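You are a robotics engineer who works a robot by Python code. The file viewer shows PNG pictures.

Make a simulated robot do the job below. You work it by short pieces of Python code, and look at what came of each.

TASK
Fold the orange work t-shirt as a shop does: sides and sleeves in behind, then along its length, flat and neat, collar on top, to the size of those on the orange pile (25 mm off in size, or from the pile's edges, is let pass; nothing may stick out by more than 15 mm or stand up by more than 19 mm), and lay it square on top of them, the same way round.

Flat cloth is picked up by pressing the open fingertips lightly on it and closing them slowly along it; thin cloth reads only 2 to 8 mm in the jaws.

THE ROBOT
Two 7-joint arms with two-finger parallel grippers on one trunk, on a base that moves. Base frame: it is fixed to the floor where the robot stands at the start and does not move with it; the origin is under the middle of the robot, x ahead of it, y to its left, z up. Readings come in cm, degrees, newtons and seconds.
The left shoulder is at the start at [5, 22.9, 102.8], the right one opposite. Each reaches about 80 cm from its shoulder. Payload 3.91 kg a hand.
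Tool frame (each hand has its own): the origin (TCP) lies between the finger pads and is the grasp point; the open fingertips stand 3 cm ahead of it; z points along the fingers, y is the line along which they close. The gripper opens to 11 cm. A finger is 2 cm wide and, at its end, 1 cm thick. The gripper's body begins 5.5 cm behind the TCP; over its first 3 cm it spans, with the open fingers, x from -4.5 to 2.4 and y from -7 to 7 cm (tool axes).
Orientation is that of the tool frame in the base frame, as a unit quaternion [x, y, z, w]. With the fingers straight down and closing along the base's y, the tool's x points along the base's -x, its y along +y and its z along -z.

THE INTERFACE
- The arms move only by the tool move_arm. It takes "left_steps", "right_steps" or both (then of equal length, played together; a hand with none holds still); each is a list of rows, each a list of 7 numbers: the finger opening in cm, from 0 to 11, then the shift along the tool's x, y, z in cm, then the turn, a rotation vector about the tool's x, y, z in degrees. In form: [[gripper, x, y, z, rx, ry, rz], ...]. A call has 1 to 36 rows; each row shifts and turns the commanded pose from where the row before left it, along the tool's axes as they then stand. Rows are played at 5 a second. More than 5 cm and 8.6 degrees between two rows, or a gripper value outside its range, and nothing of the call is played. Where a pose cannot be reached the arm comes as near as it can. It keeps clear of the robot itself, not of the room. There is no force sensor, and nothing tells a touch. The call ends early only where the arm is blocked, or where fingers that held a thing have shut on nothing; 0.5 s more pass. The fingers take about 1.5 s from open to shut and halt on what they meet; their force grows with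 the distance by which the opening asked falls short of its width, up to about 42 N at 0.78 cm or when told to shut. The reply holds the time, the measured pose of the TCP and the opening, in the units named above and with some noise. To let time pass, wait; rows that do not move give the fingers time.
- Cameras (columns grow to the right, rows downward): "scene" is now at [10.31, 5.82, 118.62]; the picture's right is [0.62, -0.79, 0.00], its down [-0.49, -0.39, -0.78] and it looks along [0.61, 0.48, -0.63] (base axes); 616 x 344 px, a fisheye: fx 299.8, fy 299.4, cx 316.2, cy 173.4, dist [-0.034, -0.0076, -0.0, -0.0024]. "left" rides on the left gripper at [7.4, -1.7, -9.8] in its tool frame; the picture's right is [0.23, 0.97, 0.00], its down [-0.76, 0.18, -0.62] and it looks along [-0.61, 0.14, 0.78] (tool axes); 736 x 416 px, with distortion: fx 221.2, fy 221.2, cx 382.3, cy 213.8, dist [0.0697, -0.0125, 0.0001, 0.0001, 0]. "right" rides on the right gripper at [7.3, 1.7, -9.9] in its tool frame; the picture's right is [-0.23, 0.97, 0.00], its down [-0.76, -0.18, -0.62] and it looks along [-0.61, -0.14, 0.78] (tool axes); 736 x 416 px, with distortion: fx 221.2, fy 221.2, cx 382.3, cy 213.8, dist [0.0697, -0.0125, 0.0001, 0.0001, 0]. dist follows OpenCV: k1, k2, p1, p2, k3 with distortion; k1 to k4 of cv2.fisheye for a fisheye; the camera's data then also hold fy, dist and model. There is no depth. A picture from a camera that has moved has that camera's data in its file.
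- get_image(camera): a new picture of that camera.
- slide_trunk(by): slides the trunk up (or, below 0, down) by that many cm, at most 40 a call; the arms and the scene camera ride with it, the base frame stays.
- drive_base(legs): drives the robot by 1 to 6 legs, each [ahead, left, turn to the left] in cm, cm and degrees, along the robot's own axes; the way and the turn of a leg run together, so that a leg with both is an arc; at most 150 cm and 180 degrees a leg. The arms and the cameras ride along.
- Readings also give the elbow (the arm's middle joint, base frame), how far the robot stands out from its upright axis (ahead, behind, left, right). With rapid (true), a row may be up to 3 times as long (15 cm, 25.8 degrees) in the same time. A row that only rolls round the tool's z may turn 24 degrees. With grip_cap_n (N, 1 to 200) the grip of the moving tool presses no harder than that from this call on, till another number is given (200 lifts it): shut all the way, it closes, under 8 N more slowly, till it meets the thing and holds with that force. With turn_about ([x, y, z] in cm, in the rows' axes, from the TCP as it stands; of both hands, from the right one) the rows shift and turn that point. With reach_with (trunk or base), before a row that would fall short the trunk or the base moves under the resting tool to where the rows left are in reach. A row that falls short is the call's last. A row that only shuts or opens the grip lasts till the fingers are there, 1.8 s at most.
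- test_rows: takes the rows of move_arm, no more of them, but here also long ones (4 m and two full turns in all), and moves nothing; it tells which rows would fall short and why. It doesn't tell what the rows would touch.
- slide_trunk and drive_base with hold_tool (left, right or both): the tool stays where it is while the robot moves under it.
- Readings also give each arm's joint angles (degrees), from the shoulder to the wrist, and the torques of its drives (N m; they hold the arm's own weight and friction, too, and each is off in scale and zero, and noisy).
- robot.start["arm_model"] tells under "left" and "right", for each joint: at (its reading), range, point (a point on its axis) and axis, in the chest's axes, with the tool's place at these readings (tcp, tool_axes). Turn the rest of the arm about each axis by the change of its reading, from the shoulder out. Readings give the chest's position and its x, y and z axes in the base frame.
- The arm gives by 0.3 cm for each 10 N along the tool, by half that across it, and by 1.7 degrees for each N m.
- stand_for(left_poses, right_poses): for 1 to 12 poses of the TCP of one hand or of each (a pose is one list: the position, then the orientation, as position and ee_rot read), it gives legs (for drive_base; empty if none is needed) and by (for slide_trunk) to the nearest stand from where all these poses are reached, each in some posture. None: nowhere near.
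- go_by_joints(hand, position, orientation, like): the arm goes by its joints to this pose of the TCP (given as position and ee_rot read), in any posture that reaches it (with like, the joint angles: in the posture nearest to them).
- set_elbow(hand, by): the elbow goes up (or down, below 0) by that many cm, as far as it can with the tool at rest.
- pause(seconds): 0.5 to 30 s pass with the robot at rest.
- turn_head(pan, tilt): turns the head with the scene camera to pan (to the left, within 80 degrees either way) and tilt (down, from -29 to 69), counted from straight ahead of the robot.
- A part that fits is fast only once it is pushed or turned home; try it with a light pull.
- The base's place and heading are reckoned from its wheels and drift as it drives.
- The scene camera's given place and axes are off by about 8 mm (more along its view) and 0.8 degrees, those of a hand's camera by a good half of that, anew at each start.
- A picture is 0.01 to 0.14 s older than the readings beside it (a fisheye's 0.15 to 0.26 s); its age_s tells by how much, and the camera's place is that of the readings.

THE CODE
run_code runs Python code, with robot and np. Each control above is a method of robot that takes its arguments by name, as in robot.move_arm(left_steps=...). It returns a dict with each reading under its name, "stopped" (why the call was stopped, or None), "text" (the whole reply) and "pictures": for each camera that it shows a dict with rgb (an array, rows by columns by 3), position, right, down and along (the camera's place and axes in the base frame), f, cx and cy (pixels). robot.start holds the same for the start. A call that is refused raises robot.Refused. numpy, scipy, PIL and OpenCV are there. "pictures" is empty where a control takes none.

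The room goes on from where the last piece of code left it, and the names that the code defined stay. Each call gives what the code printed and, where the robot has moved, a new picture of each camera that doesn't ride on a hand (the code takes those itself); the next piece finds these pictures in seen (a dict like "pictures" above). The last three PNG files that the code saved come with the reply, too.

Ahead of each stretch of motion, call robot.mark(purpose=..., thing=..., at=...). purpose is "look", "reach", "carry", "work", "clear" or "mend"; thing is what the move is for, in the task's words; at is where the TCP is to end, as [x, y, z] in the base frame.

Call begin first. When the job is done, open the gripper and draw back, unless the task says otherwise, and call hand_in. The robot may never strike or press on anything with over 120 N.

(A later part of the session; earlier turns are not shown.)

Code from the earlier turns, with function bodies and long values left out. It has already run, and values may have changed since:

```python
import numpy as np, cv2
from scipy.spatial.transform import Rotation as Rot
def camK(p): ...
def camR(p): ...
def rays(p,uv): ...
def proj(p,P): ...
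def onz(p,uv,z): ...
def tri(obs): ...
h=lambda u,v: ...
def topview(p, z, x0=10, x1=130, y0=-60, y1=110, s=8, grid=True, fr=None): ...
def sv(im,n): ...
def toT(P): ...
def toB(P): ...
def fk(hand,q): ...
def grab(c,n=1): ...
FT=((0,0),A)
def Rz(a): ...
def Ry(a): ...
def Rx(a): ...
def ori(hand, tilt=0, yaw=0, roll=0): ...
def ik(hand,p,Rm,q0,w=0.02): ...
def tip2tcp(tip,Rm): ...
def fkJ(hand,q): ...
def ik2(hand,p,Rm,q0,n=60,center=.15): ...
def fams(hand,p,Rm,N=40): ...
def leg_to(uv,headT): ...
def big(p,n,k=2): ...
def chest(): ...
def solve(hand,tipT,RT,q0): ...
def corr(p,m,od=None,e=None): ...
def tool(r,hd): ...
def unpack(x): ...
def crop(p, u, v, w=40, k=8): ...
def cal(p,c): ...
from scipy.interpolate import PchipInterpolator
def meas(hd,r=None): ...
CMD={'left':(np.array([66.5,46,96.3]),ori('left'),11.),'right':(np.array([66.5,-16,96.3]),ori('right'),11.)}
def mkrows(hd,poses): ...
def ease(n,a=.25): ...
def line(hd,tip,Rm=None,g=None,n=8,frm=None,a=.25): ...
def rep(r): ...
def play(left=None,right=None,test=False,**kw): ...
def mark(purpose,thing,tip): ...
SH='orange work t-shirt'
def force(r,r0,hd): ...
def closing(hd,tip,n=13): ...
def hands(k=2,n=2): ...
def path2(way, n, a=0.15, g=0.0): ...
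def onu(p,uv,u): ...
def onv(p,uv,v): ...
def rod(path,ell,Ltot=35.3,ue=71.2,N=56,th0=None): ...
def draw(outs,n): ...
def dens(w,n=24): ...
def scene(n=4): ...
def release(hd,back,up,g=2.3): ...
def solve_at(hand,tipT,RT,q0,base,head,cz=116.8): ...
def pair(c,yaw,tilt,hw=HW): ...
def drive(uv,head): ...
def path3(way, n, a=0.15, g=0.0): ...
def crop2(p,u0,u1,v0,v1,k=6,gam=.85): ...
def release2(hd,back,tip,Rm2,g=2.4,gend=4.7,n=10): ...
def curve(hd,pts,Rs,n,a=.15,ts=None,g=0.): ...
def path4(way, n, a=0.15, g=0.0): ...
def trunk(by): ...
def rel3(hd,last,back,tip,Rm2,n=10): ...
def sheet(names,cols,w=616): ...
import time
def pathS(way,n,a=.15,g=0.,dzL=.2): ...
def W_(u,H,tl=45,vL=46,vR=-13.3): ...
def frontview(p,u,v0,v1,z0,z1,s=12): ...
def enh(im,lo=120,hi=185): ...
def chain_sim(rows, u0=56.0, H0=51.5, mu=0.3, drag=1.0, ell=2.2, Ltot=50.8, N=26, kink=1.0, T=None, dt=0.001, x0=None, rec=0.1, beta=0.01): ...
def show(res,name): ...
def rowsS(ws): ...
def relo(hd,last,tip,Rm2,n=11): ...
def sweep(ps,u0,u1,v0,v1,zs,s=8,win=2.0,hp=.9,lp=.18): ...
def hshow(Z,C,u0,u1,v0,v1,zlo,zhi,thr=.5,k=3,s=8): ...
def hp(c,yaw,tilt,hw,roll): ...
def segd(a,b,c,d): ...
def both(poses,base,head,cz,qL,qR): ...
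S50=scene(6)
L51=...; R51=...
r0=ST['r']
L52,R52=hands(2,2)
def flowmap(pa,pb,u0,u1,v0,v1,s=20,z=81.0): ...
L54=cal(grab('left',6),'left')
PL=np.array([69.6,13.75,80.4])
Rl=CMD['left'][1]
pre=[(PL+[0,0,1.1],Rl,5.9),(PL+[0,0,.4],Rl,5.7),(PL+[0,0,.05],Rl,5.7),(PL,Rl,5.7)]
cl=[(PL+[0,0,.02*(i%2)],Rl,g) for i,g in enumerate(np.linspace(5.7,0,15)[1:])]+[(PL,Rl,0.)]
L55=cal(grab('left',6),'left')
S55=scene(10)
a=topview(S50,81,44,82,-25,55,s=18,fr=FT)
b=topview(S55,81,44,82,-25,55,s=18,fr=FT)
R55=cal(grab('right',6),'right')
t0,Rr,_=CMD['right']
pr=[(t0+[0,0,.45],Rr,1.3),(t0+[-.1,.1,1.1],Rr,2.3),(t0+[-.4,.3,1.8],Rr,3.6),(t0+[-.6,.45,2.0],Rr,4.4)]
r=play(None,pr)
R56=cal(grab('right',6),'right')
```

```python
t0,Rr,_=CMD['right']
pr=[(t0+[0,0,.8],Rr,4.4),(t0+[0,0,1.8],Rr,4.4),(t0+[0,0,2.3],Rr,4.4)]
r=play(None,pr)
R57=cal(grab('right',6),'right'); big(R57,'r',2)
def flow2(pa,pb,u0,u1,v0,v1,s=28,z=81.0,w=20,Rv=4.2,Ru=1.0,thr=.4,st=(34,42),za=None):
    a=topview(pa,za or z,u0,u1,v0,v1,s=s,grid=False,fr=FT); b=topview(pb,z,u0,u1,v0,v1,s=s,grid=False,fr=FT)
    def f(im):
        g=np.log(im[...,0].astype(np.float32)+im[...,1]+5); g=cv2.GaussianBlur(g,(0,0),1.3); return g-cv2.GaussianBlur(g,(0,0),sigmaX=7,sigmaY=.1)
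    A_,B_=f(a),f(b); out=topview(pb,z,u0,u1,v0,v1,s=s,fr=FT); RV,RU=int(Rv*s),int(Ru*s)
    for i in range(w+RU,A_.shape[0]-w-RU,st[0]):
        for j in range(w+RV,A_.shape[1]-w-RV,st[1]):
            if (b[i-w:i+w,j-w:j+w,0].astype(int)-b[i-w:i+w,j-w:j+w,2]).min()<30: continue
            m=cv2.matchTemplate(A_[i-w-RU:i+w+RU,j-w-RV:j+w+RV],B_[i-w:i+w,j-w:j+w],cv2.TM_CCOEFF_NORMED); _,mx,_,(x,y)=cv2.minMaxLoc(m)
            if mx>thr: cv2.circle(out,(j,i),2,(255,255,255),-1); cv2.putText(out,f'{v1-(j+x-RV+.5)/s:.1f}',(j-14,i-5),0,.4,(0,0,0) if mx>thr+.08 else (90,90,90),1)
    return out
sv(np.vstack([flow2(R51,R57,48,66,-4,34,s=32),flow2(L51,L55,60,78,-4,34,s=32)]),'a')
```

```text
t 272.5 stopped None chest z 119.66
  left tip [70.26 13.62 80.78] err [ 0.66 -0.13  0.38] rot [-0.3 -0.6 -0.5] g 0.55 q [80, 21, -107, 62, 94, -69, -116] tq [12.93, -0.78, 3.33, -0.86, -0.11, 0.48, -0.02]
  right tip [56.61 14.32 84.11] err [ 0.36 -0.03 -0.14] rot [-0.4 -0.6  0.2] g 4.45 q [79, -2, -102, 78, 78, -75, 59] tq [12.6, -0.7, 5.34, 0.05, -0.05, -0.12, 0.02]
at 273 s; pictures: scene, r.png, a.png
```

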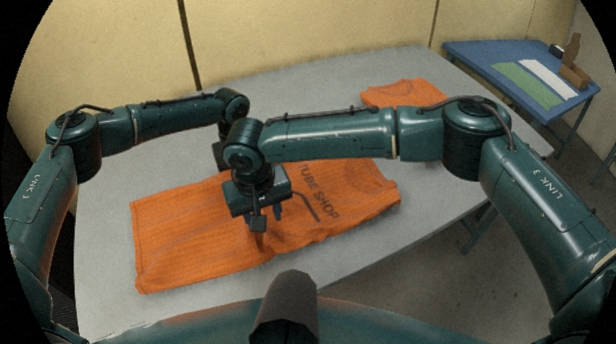

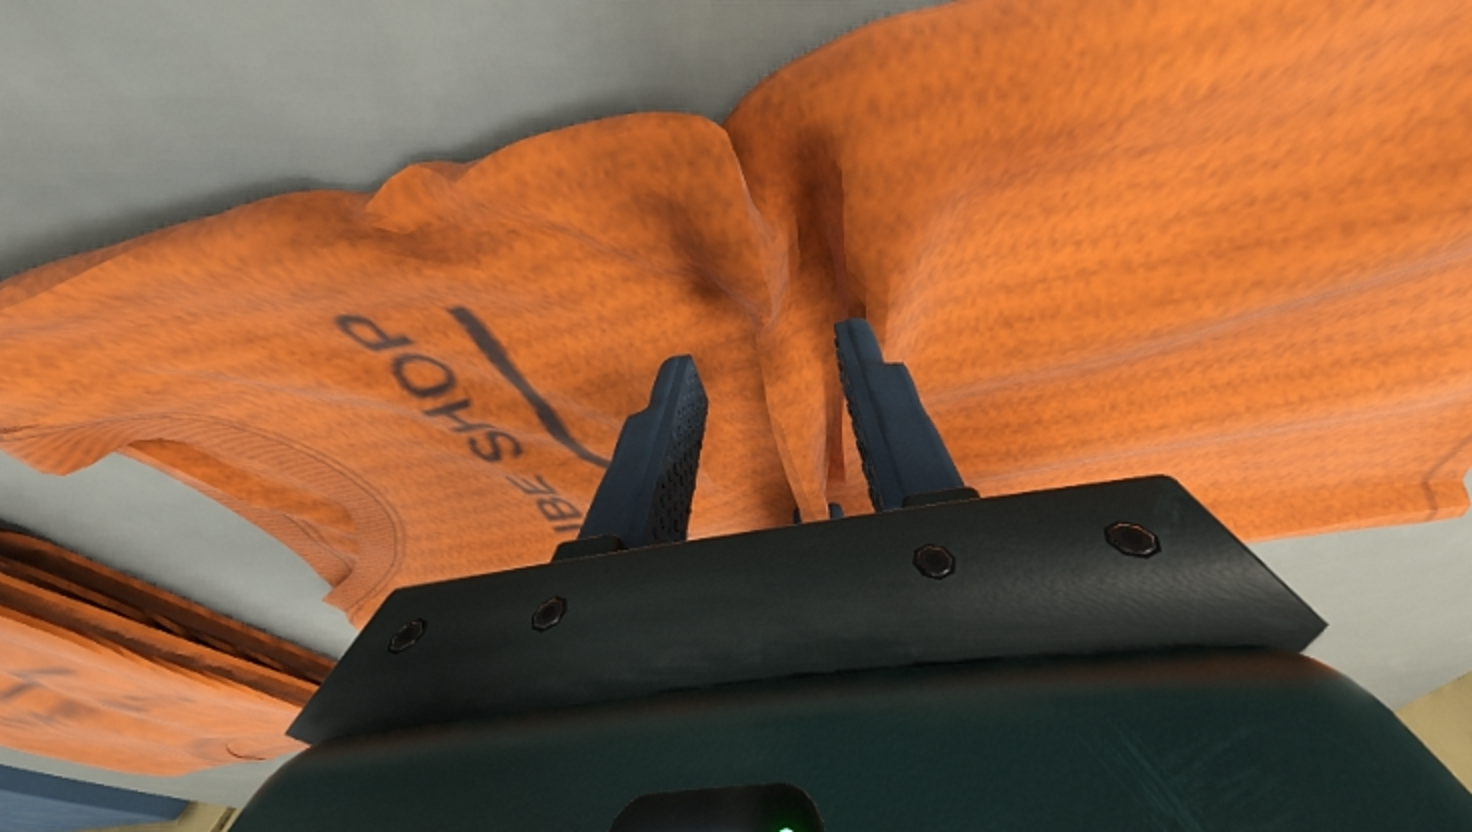

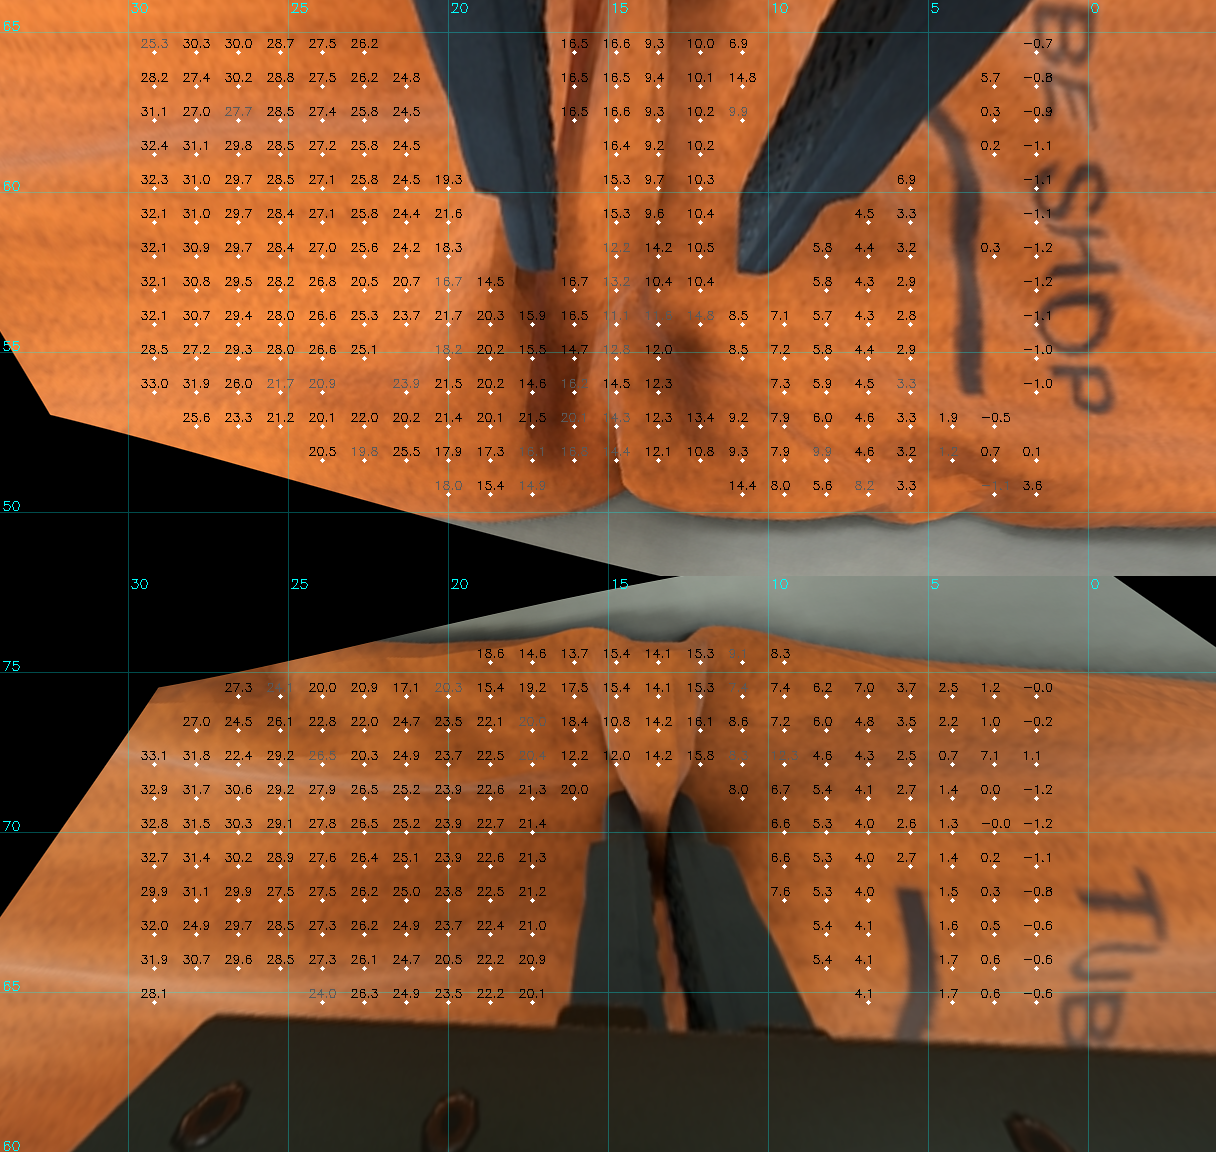

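```python
def match(pa,za,pb,zb,u,v,s=28,w=30,Rv=1.5,Ru=1.5,dv0=0):
    def f(p,z,u0,u1,v0,v1):
        im=topview(p,z,u0,u1,v0,v1,s=s,grid=False,fr=FT); g=np.log(im[...,0].astype(np.float32)+im[...,1]+5); g=cv2.GaussianBlur(g,(0,0),1.8); return g-cv2.GaussianBlur(g,(0,0),sigmaX=8,sigmaY=.1),(im[...,0].astype(int)-im[...,2]).min()
    hw=w/s; a,oa=f(pa,za,u-hw,u+hw+1e-6,v-hw,v+hw+1e-6); b,ob=f(pb,zb,u-hw-Ru,u+hw+Ru+1e-6,v+dv0-hw-Rv,v+dv0+hw+Rv+1e-6)
    m=cv2.matchTemplate(b,a,cv2.TM_CCOEFF_NORMED); _,mx,_,(x,y)=cv2.minMaxLoc(m); return round(Ru-y/s,2),round(dv0+Rv-x/s,2),round(mx,2),oa>30
for u in (58,61,64,68,71):
    print(u,[(v,)+match(L51,81.15,R51,80.7,u,v)[:3] for v in (30,26,13.4,-6) ])
print('L51->L52',[(u,v)+match(L51,81.1,L52,81.1,u,v)[:3] for u in (68,72.5) for v in (21,13.6,6)])
print('R51->R52',[(u,v)+match(R51,80.7,R52,80.7,u,v)[:3] for u in (54,58) for v in (21,14,6)])
# heights on the right from the last two views
for u in (55,56.6,58):
    row=[]
    for v in (23,21.5,20,19,18.3,12,11,10,8):
        best=max(((match(R56,z,R57,z,u,v,w=14,Rv=.05,Ru=.05)[2],z) for z in np.arange(80,84,.15))); row.append((v,round(best[1],1),best[0]))
    print(u,row)
```

```text
58 [(30, 1.5, 0.68, 0.61), (26, 0.18, 1.5, 0.39), (13.4, -0.18, 0.36, 0.67), (-6, -0.07, 0.25, 0.41)]
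61 [(30, 0.25, -0.75, 0.4), (26, -0.71, 0.93, 0.29), (13.4, 0.64, 0.36, 0.52), (-6, 0.39, 0.32, 0.84)]
64 [(30, -0.14, 0.68, 0.7), (26, 0.07, 0.61, 0.66), (13.4, 0.82, -1.36, 0.52), (-6, 0.39, 0.36, 0.86)]
68 [(30, 0.0, 0.64, 0.46), (26, -0.5, -1.29, 0.4), (13.4, -0.21, 0.39, 0.83), (-6, 1.5, 0.39, 0.75)]
71 [(30, -0.86, 0.75, 0.42), (26, -0.86, -0.5, 0.44), (13.4, -0.07, 0.43, 0.54), (-6, 1.18, 0.43, 0.65)]
L51->L52 [(68, 21, 0.0, -0.07, 0.82), (68, 13.6, 0.18, 0.0, 0.82), (68, 6, 0.04, 0.07, 0.63), (72.5, 21, -0.18, 0.04, 0.69), (72.5, 13.6, -0.14, 0.0, 0.55), (72.5, 6, -0.04, 0.0, 0.81)]
R51->R52 [(54, 21, 0.11, 0.0, 0.48), (54, 14, -0.04, -0.04, 0.83), (54, 6, 0.11, 0.04, 0.81), (58, 21, -0.04, -0.14, 0.91), (58, 14, -0.21, 0.07, 0.57), (58, 6, 0.04, 0.11, 0.81)]
55 [(23, np.float64(81.5), 0.95), (21.5, np.float64(82.0), 0.93), (20, np.float64(80.8), 0.71), (19, np.float64(82.4), 0.72), (18.3, np.float64(81.2), 0.74), (12, np.float64(81.5), 0.97), (11, np.float64(80.5), 0.98), (10, np.float64(81.5), 0.93), (8, np.float64(80.8), 0.97)]
56.6 [(23, np.float64(81.4), 0.98), (21.5, np.float64(81.5), 0.93), (20, np.float64(80.0), 0.76), (19, np.float64(82.4), 0.76), (18.3, np.float64(82.4), 0.83), (12, np.float64(80.0), 0.79), (11, np.float64(83.5), 0.96), (10, np.float64(82.6), 0.9), (8, np.float64(81.2), 0.97)]
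58 [(23, np.float64(80.9), 0.97), (21.5, np.float64(81.5), 0.97), (20, np.float64(82.3), 0.94), (19, np.float64(83.9), 0.99), (18.3, np.float64(83.9), 0.71), (12, np.float64(83.9), 0.94), (11, np.float64(83.8), 0.49), (10, np.float64(81.4), 0.95), (8, np.float64(83.9), 0.98)]
at 273 s; pictures: none, as the robot has not moved
```

```python
t0,Rr,_=CMD['right']; u_=t0[0]
P=[([u_,16.5,84.3],3.6),([u_,19.8,84.1],2.7),([u_,22.3,83.0],2.2),([u_,23,81.4],2.2),([u_,23.1,80.35],2.2),([u_,23.3,80.1],2.2),([u_,24.1,80.1],2.2),([u_,25.0,80.1],2.2),([u_,25.7,80.15],2.2),
   ([u_,25.8,81.2],2.2),([u_,24.8,82.9],2.6),([u_,22.3,83.6],3.5),([u_,19,83.6],4.6),([u_,16.6,83.4],5.3),([u_,15.7,83.2],5.5)]
pr=[(np.array(p),Rr,g) for p,g in P]
t=play(None,pr,test=True)
if 'every row' in t['text']:
    mark('mend',SH,pr[-1][0]); r=play(None,pr)
    R58=cal(grab('right',6),'right'); big(R58,'r',2); sv(flow2(R51,R58,48,66,-4,36,s=36,st=(30,36),Rv=4.5),'a')
```

```text
every row is in reach
t 275.9 stopped None chest z 119.61
  left tip [70.26 13.6  80.78] err [ 0.66 -0.15  0.38] rot [-0.3 -0.6 -0.5] g 0.55 q [80, 21, -107, 62, 94, -69, -115] tq [13.05, -0.59, 3.03, -0.73, -0.1, 0.37, 0.01]
  right tip [56.56 15.67 83.03] err [ 0.31 -0.03 -0.17] rot [-0.3 -0.7  0.2] g 5.34 q [78, -5, -103, 76, 78, -74, 60] tq [12.23, -1.12, 5.3, 0.15, -0.13, -0.08, 0.08]
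at 276 s; pictures: scene, r.png, a.png
```

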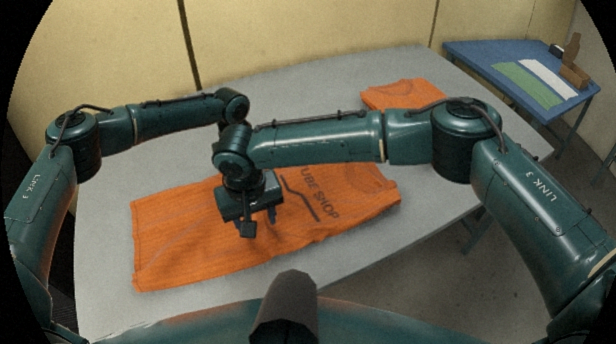

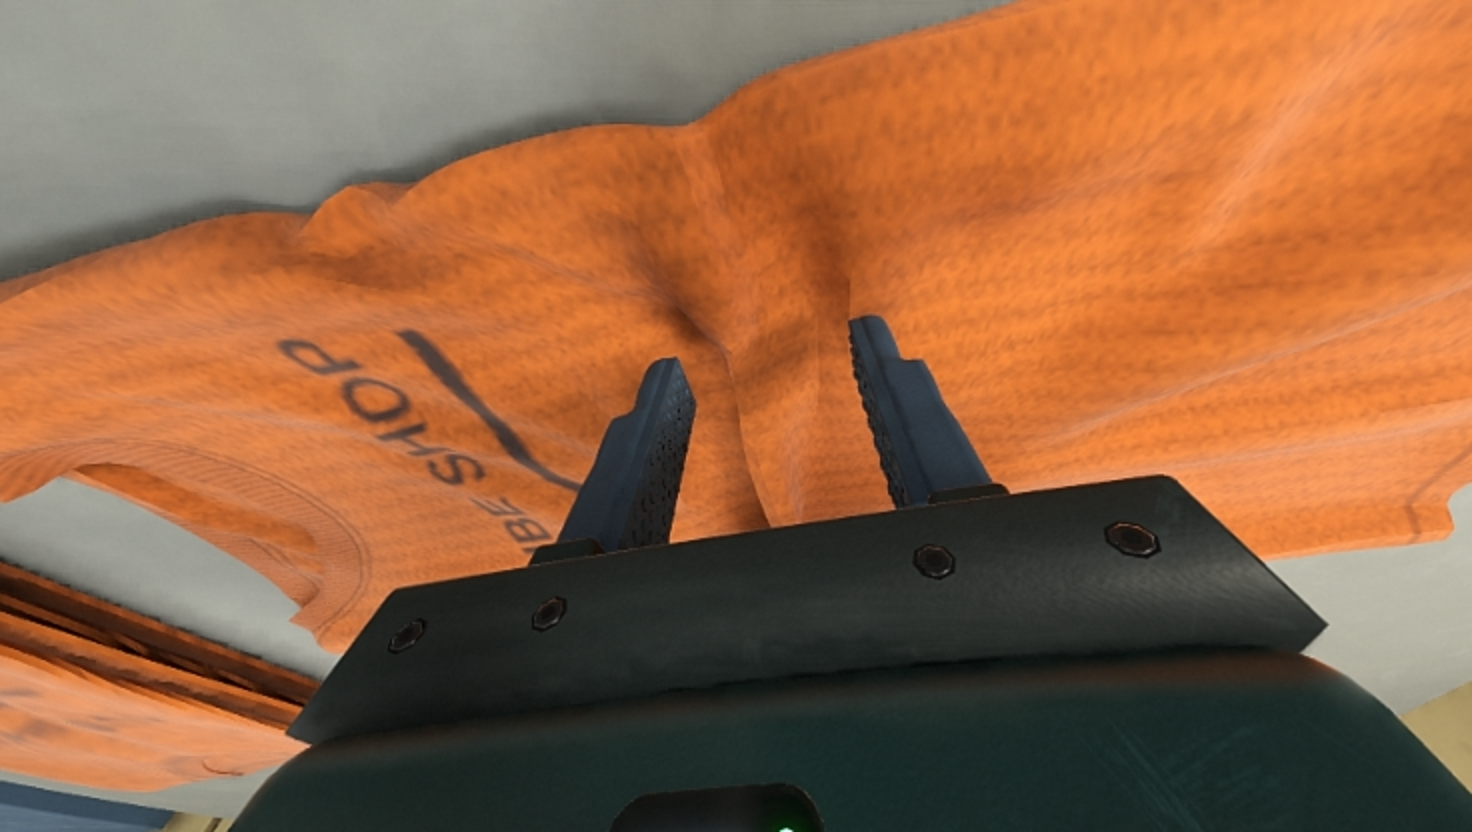

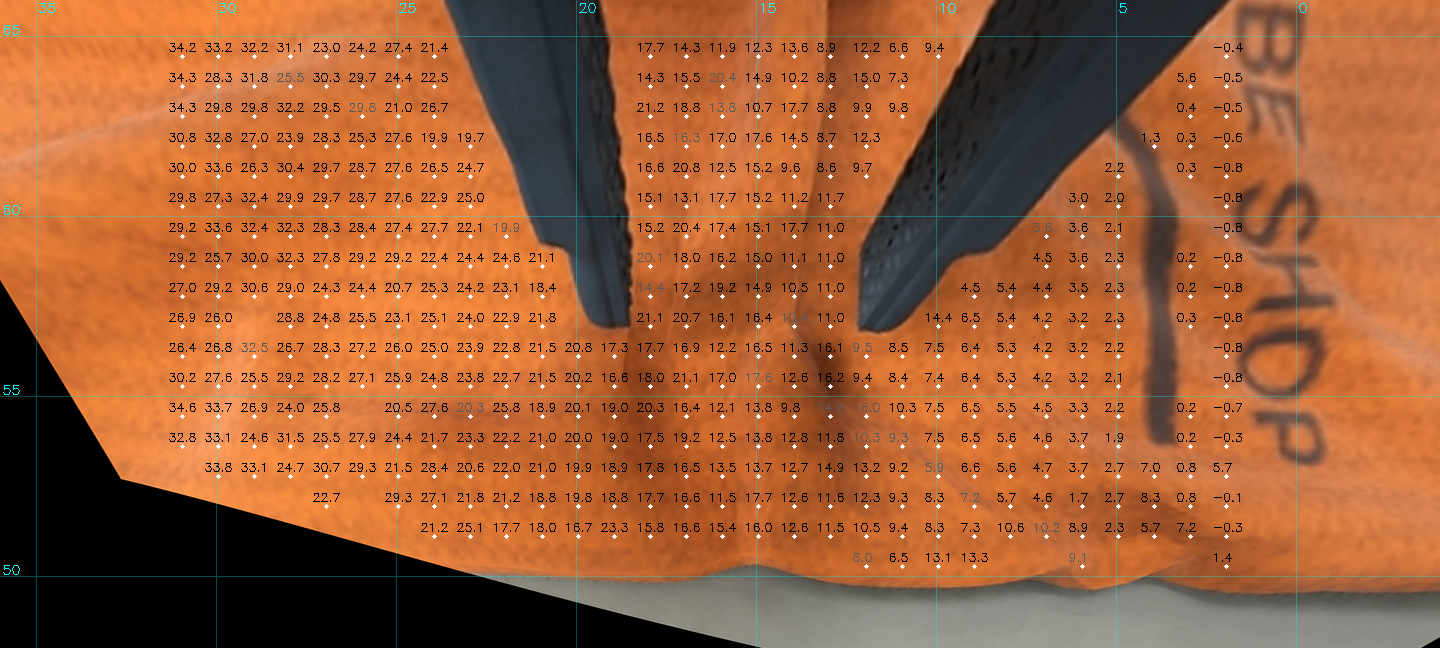

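```python
PR=np.array([56.2,15.83,79.95]); Rr=CMD['right'][1]
pre=[(PR+[0,-.05,2.2],Rr,5.5),(PR+[0,0,1.1],Rr,5.5),(PR+[0,0,.35],Rr,5.5),(PR+[0,0,.05],Rr,5.5),(PR,Rr,5.5)]
cl=[(PR+[0,-1.45*(i+1)/14,0],Rr,g) for i,g in enumerate(np.linspace(5.5,0,15)[1:])]; cl+=[cl[-1]]
mark('reach',SH,cl[-1][0]); r=play(None,pre+cl)
print(force(r,r0,'right'))
R59=cal(grab('right',6),'right'); big(R59,'r',2); L59=cal(grab('left',6),'left')
sv(np.vstack([flow2(R51,R59,48,66,-4,34,s=34,st=(30,36),Rv=5),flow2(L51,L59,62,78,-4,34,s=34,st=(30,36),Rv=5)]),'a')
```

```text
t 280.2 stopped None chest z 119.6
  left tip [70.25 13.61 80.79] err [ 0.65 -0.14  0.39] rot [-0.4 -0.7 -0.5] g 0.55 q [80, 21, -107, 62, 94, -69, -116] tq [13.05, -0.58, 3.18, -0.81, 0.0, 0.27, -0.05]
  right tip [56.57 14.73 80.33] err [0.37 0.35 0.38] rot [ 0.3 -0.9  0.1] g 0.74 q [75, -4, -104, 74, 76, -71, 58] tq [8.37, 1.14, 1.07, -1.07, -0.23, -0.72, 0.03]
[ -0.55  -2.51 -11.96]
at 280 s; pictures: scene, r.png, a.png
```

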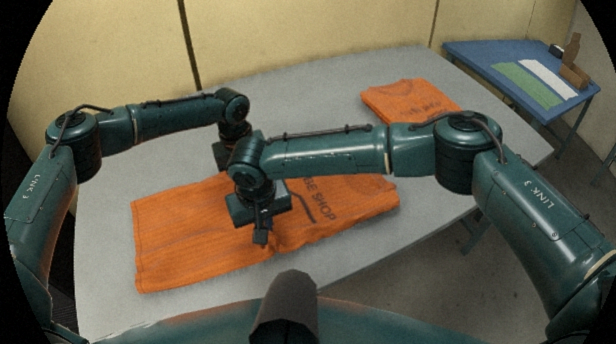

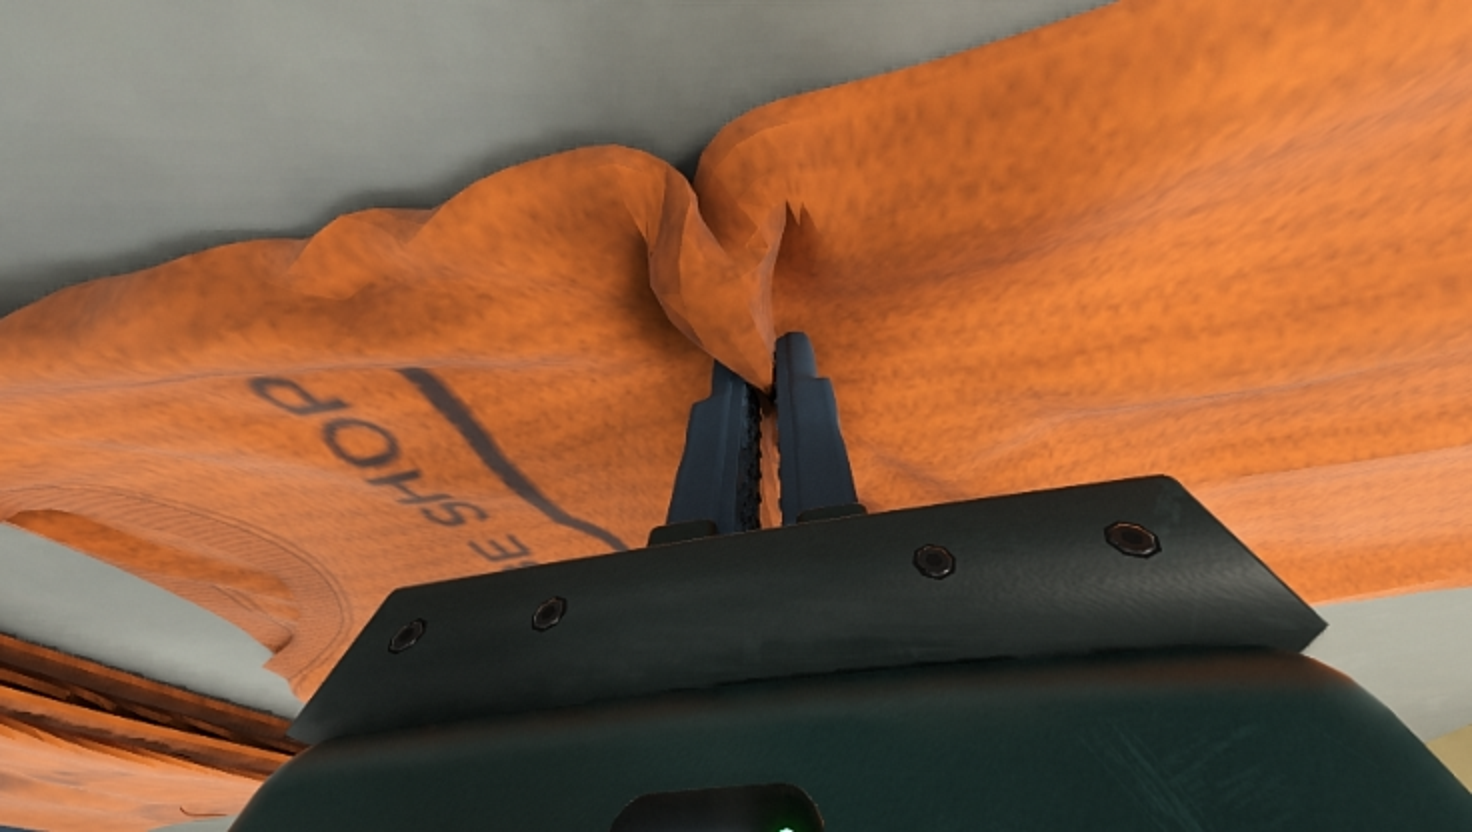

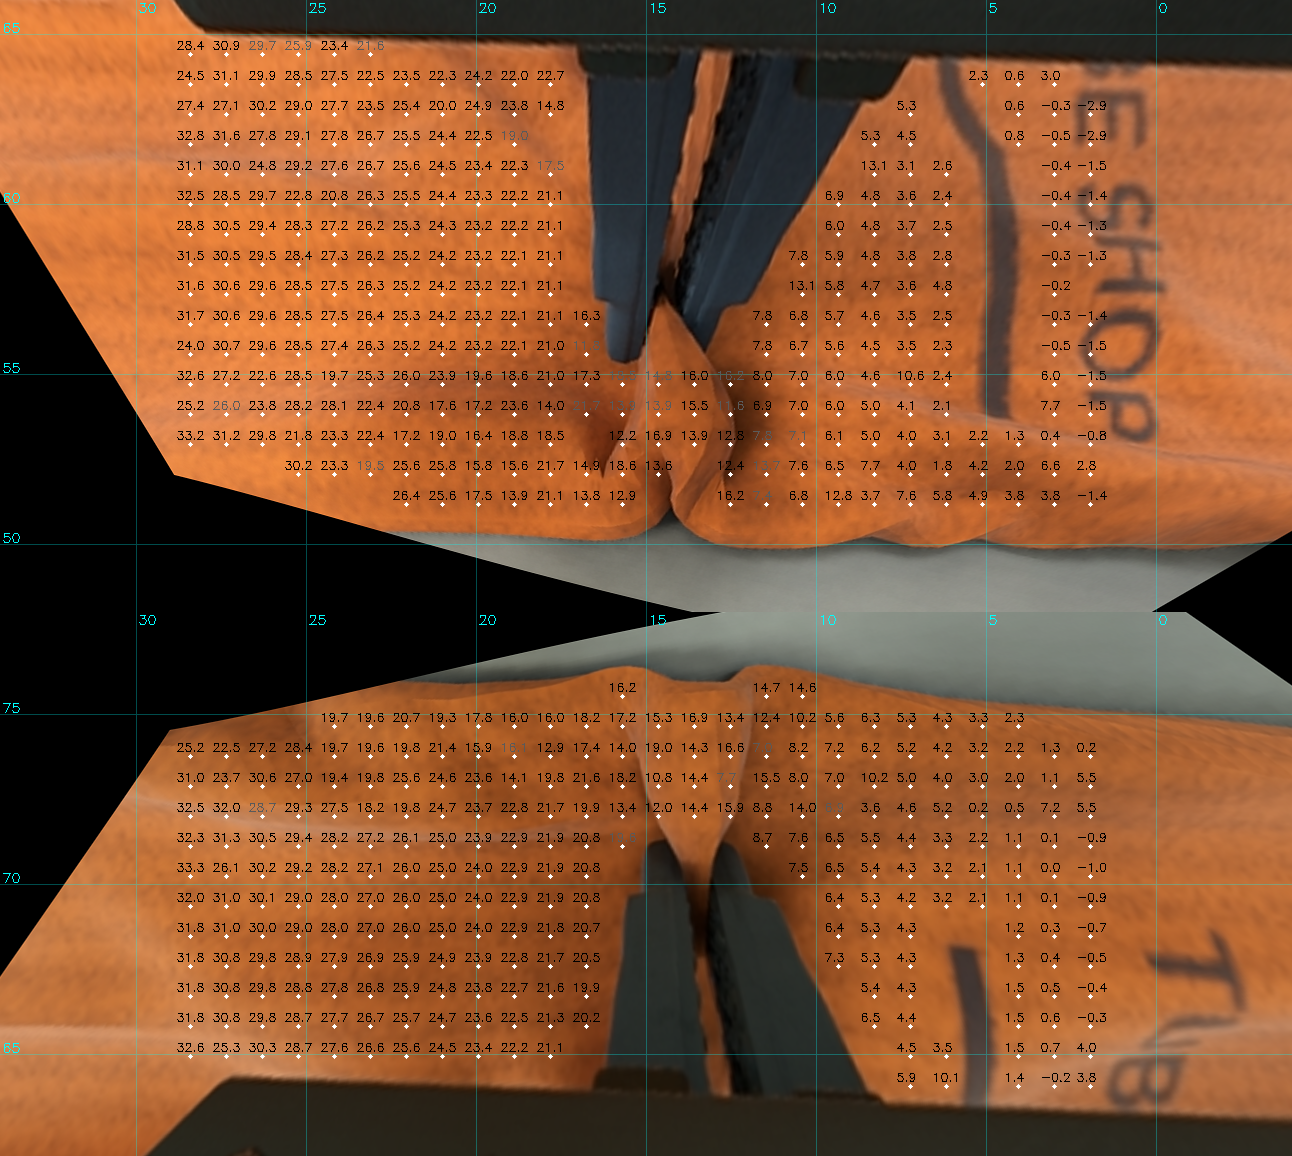

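```python
def path5(way,n,a=.15,g=0.,ro=3,blend=6):
    # way rows: u,v,z (mean tip), yaw, tilt, half width, dz (left minus right); blends out the start offset
    way=np.array(way,float); d=np.r_[0,np.cumsum(np.linalg.norm(np.diff(np.c_[way[:,:3],way[:,3]*.3,way[:,4]*.15],axis=0),axis=1))]
    W=PchipInterpolator(d/d[-1],way)(np.minimum(ease(n,a),1)); out={'left':[],'right':[]}
    def poses(w):
        (tl,Rl),(tr,Rr)=hp(w[:3],w[3],w[4],w[5],ro); return {'left':(tl+[0,0,w[6]/2],Rl),'right':(tr-[0,0,w[6]/2],Rr)}
    p0=poses(way[0])
    for i,w in enumerate(W):
        p=poses(w); k=max(0,1-(i+1)/blend)
        for hd in out:
            dt=CMD[hd][0]-p0[hd][0]; dr=Rot.from_matrix(CMD[hd][1]@p0[hd][1].T).as_rotvec()
            out[hd].append((p[hd][0]+k*dt,Rot.from_rotvec(k*dr).as_matrix()@p[hd][1],g))
    return out['left'],out['right']
HW=6.8; DZ=.45
print(CMD['left'][0],CMD['right'][0])
c0=(CMD['left'][0]+CMD['right'][0])/2
way=[[*c0,-92,0,HW,DZ],[62.9,13.3,84,-92,2,HW,DZ],[62.7,10.5,91,-91,8,HW,DZ],[62.4,7.5,98,-90,14,HW,DZ]]
pl,pr=path5(way,13,a=.3)
t=play(pl,pr,test=True)
if 'every row' in t['text']:
    mark('work',SH,pr[-1][0]); r=play(pl,pr); L60,R60=hands(2,2); S60=scene(5); sv(crop2(S60,240,900,200,640,k=4,gam=.75),'s')
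```

```text
[69.6  13.75 80.4 ] [56.2  14.38 79.95]
every row is in reach
t 284.0 stopped None chest z 119.61
  left tip [69.57  7.51 98.14] err [ 0.37  0.01 -0.08] rot [-0.1 -0.4 -0.6] g 0.55 q [94, 25, -98, 72, 103, -73, -111] tq [17.46, -0.78, 6.21, -1.29, 0.16, 0.36, -0.01]
  right tip [55.78  7.59 97.6 ] err [ 0.18  0.09 -0.18] rot [-0.3 -0.4  0.1] g 0.72 q [97, 2, -99, 87, 87, -92, 59] tq [13.33, 0.87, 5.94, -1.4, -0.16, -0.46, 0.01]
at 285 s; pictures: scene, l.png, r.png, s.png
```

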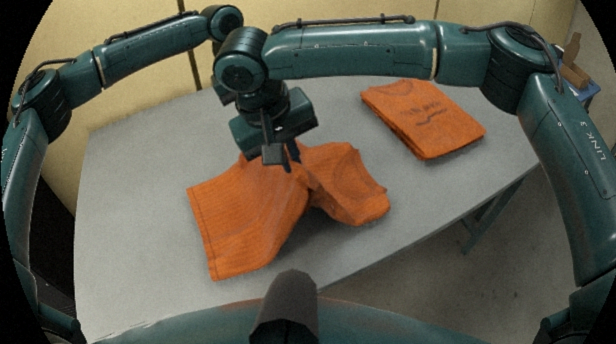

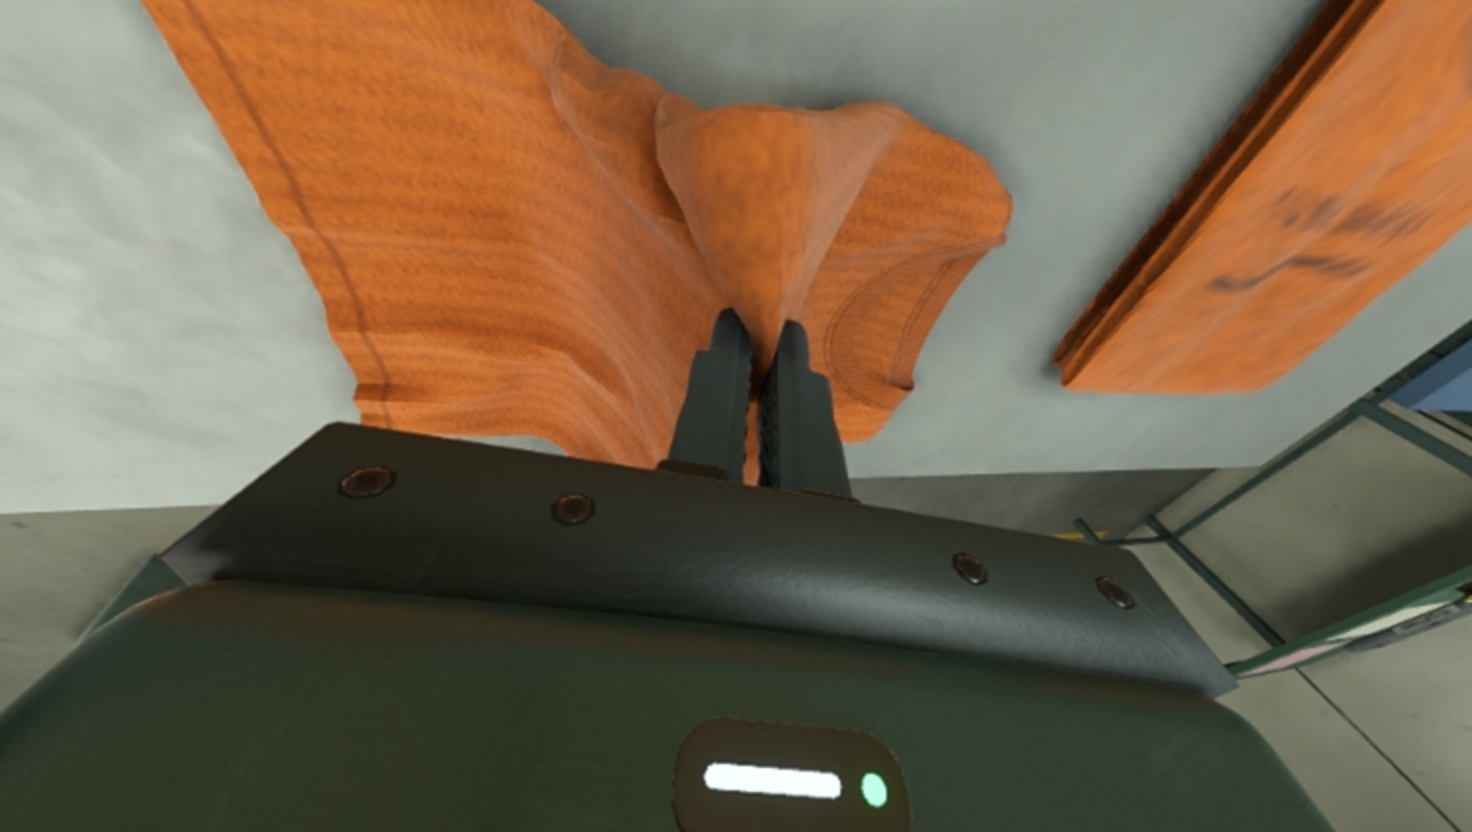

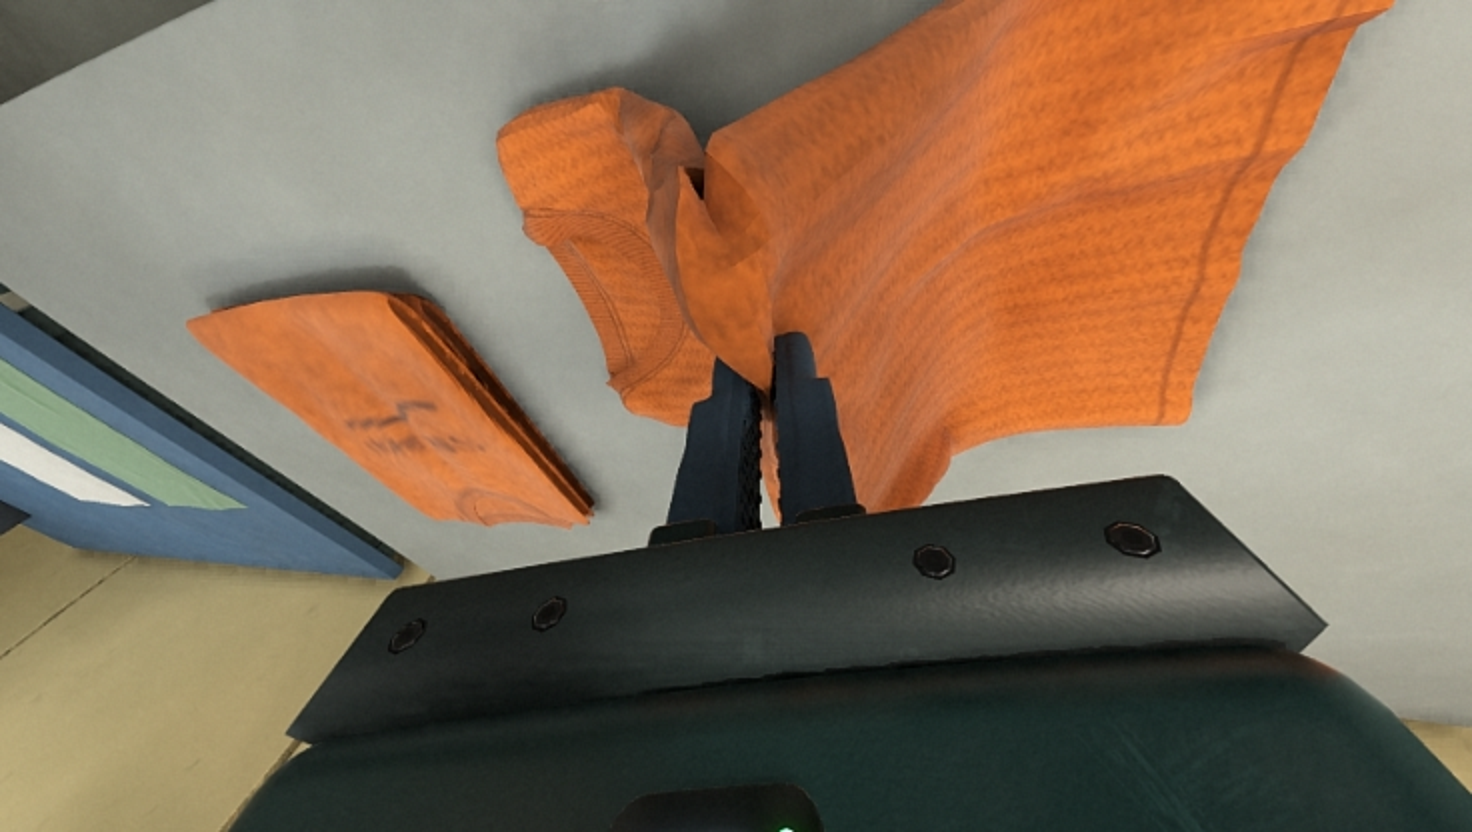

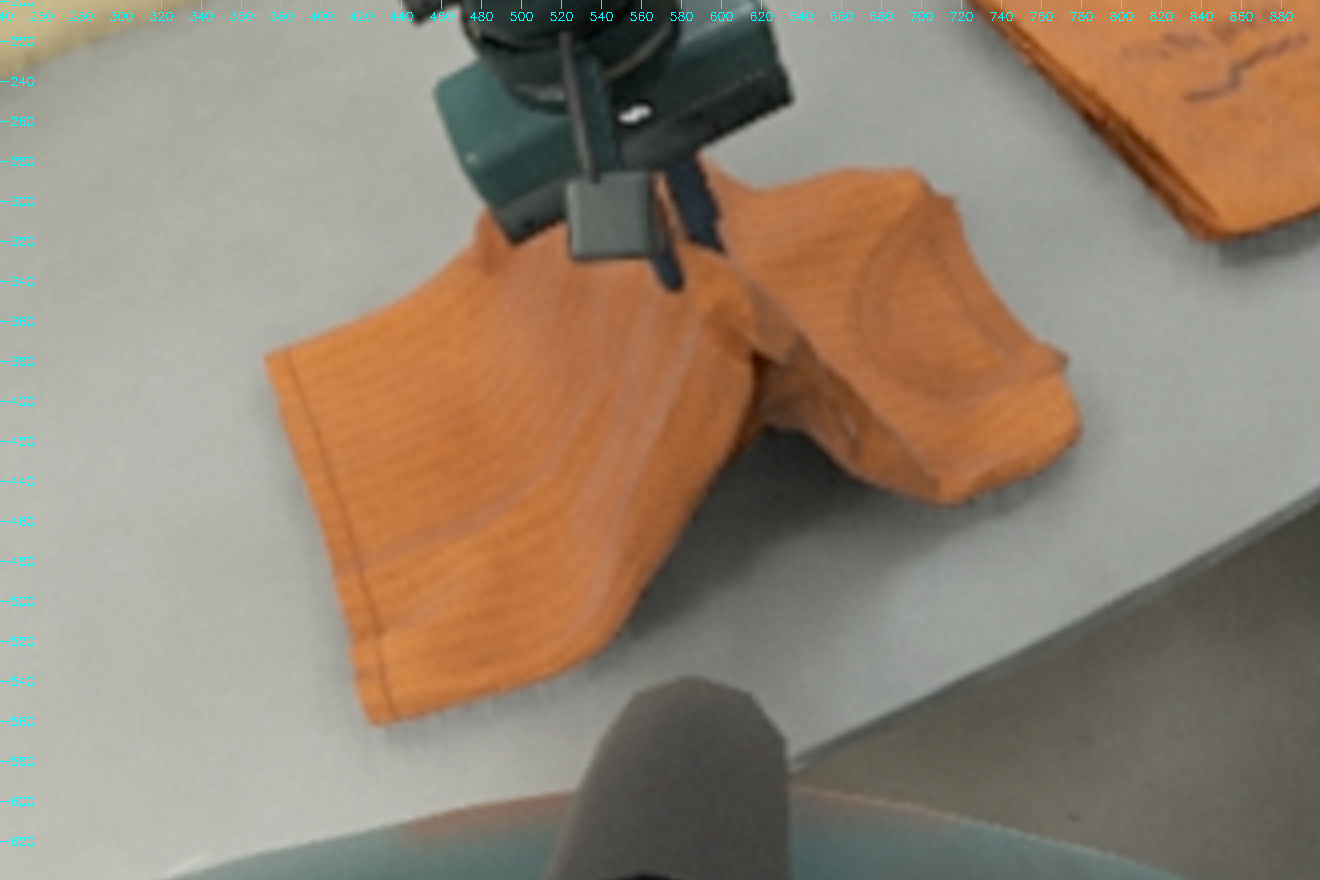

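```python
way=[[62.4,7.5,98,-90,14,HW,DZ],[61.8,5.8,105.5,-90,19,HW,DZ],[61.2,5,112,-88,23,HW,DZ],[60.8,4.4,116.5,-78,26,HW,DZ],[61,3.3,118.6,-55,30,HW,DZ],[62,1.5,119,-25,33,HW,DZ]]
pl,pr=path5(way,34,a=.2)
t=play(pl,pr,test=True)
if 'every row' in t['text']:
    mark('work',SH,pr[-1][0]); r=play(pl,pr); time.sleep(1.5); L61,R61=hands(2,2); S61=scene(5); big(S61,'s',2)
```

```text
every row is in reach
t 292.1 stopped None chest z 119.56
  left tip [ 65.08   7.85 119.  ] err [ 0.2   0.18 -0.23] rot [-0.3 -0.2 -0.3] g 0.55 q [123, 28, -99, 99, 90, -78, -19] tq [14.33, -0.48, 5.61, -4.21, -0.6, 0.08, 0.16]
  right tip [ 59.12  -4.39 118.67] err [-0.01  0.28 -0.1 ] rot [-0.2 -0.8  0.1] g 0.68 q [118, 28, -93, 100, 85, -82, -18] tq [12.39, 0.21, 5.44, -2.89, -0.7, -0.04, 0.05]
at 293 s; pictures: scene, l.png, r.png, s.png
```

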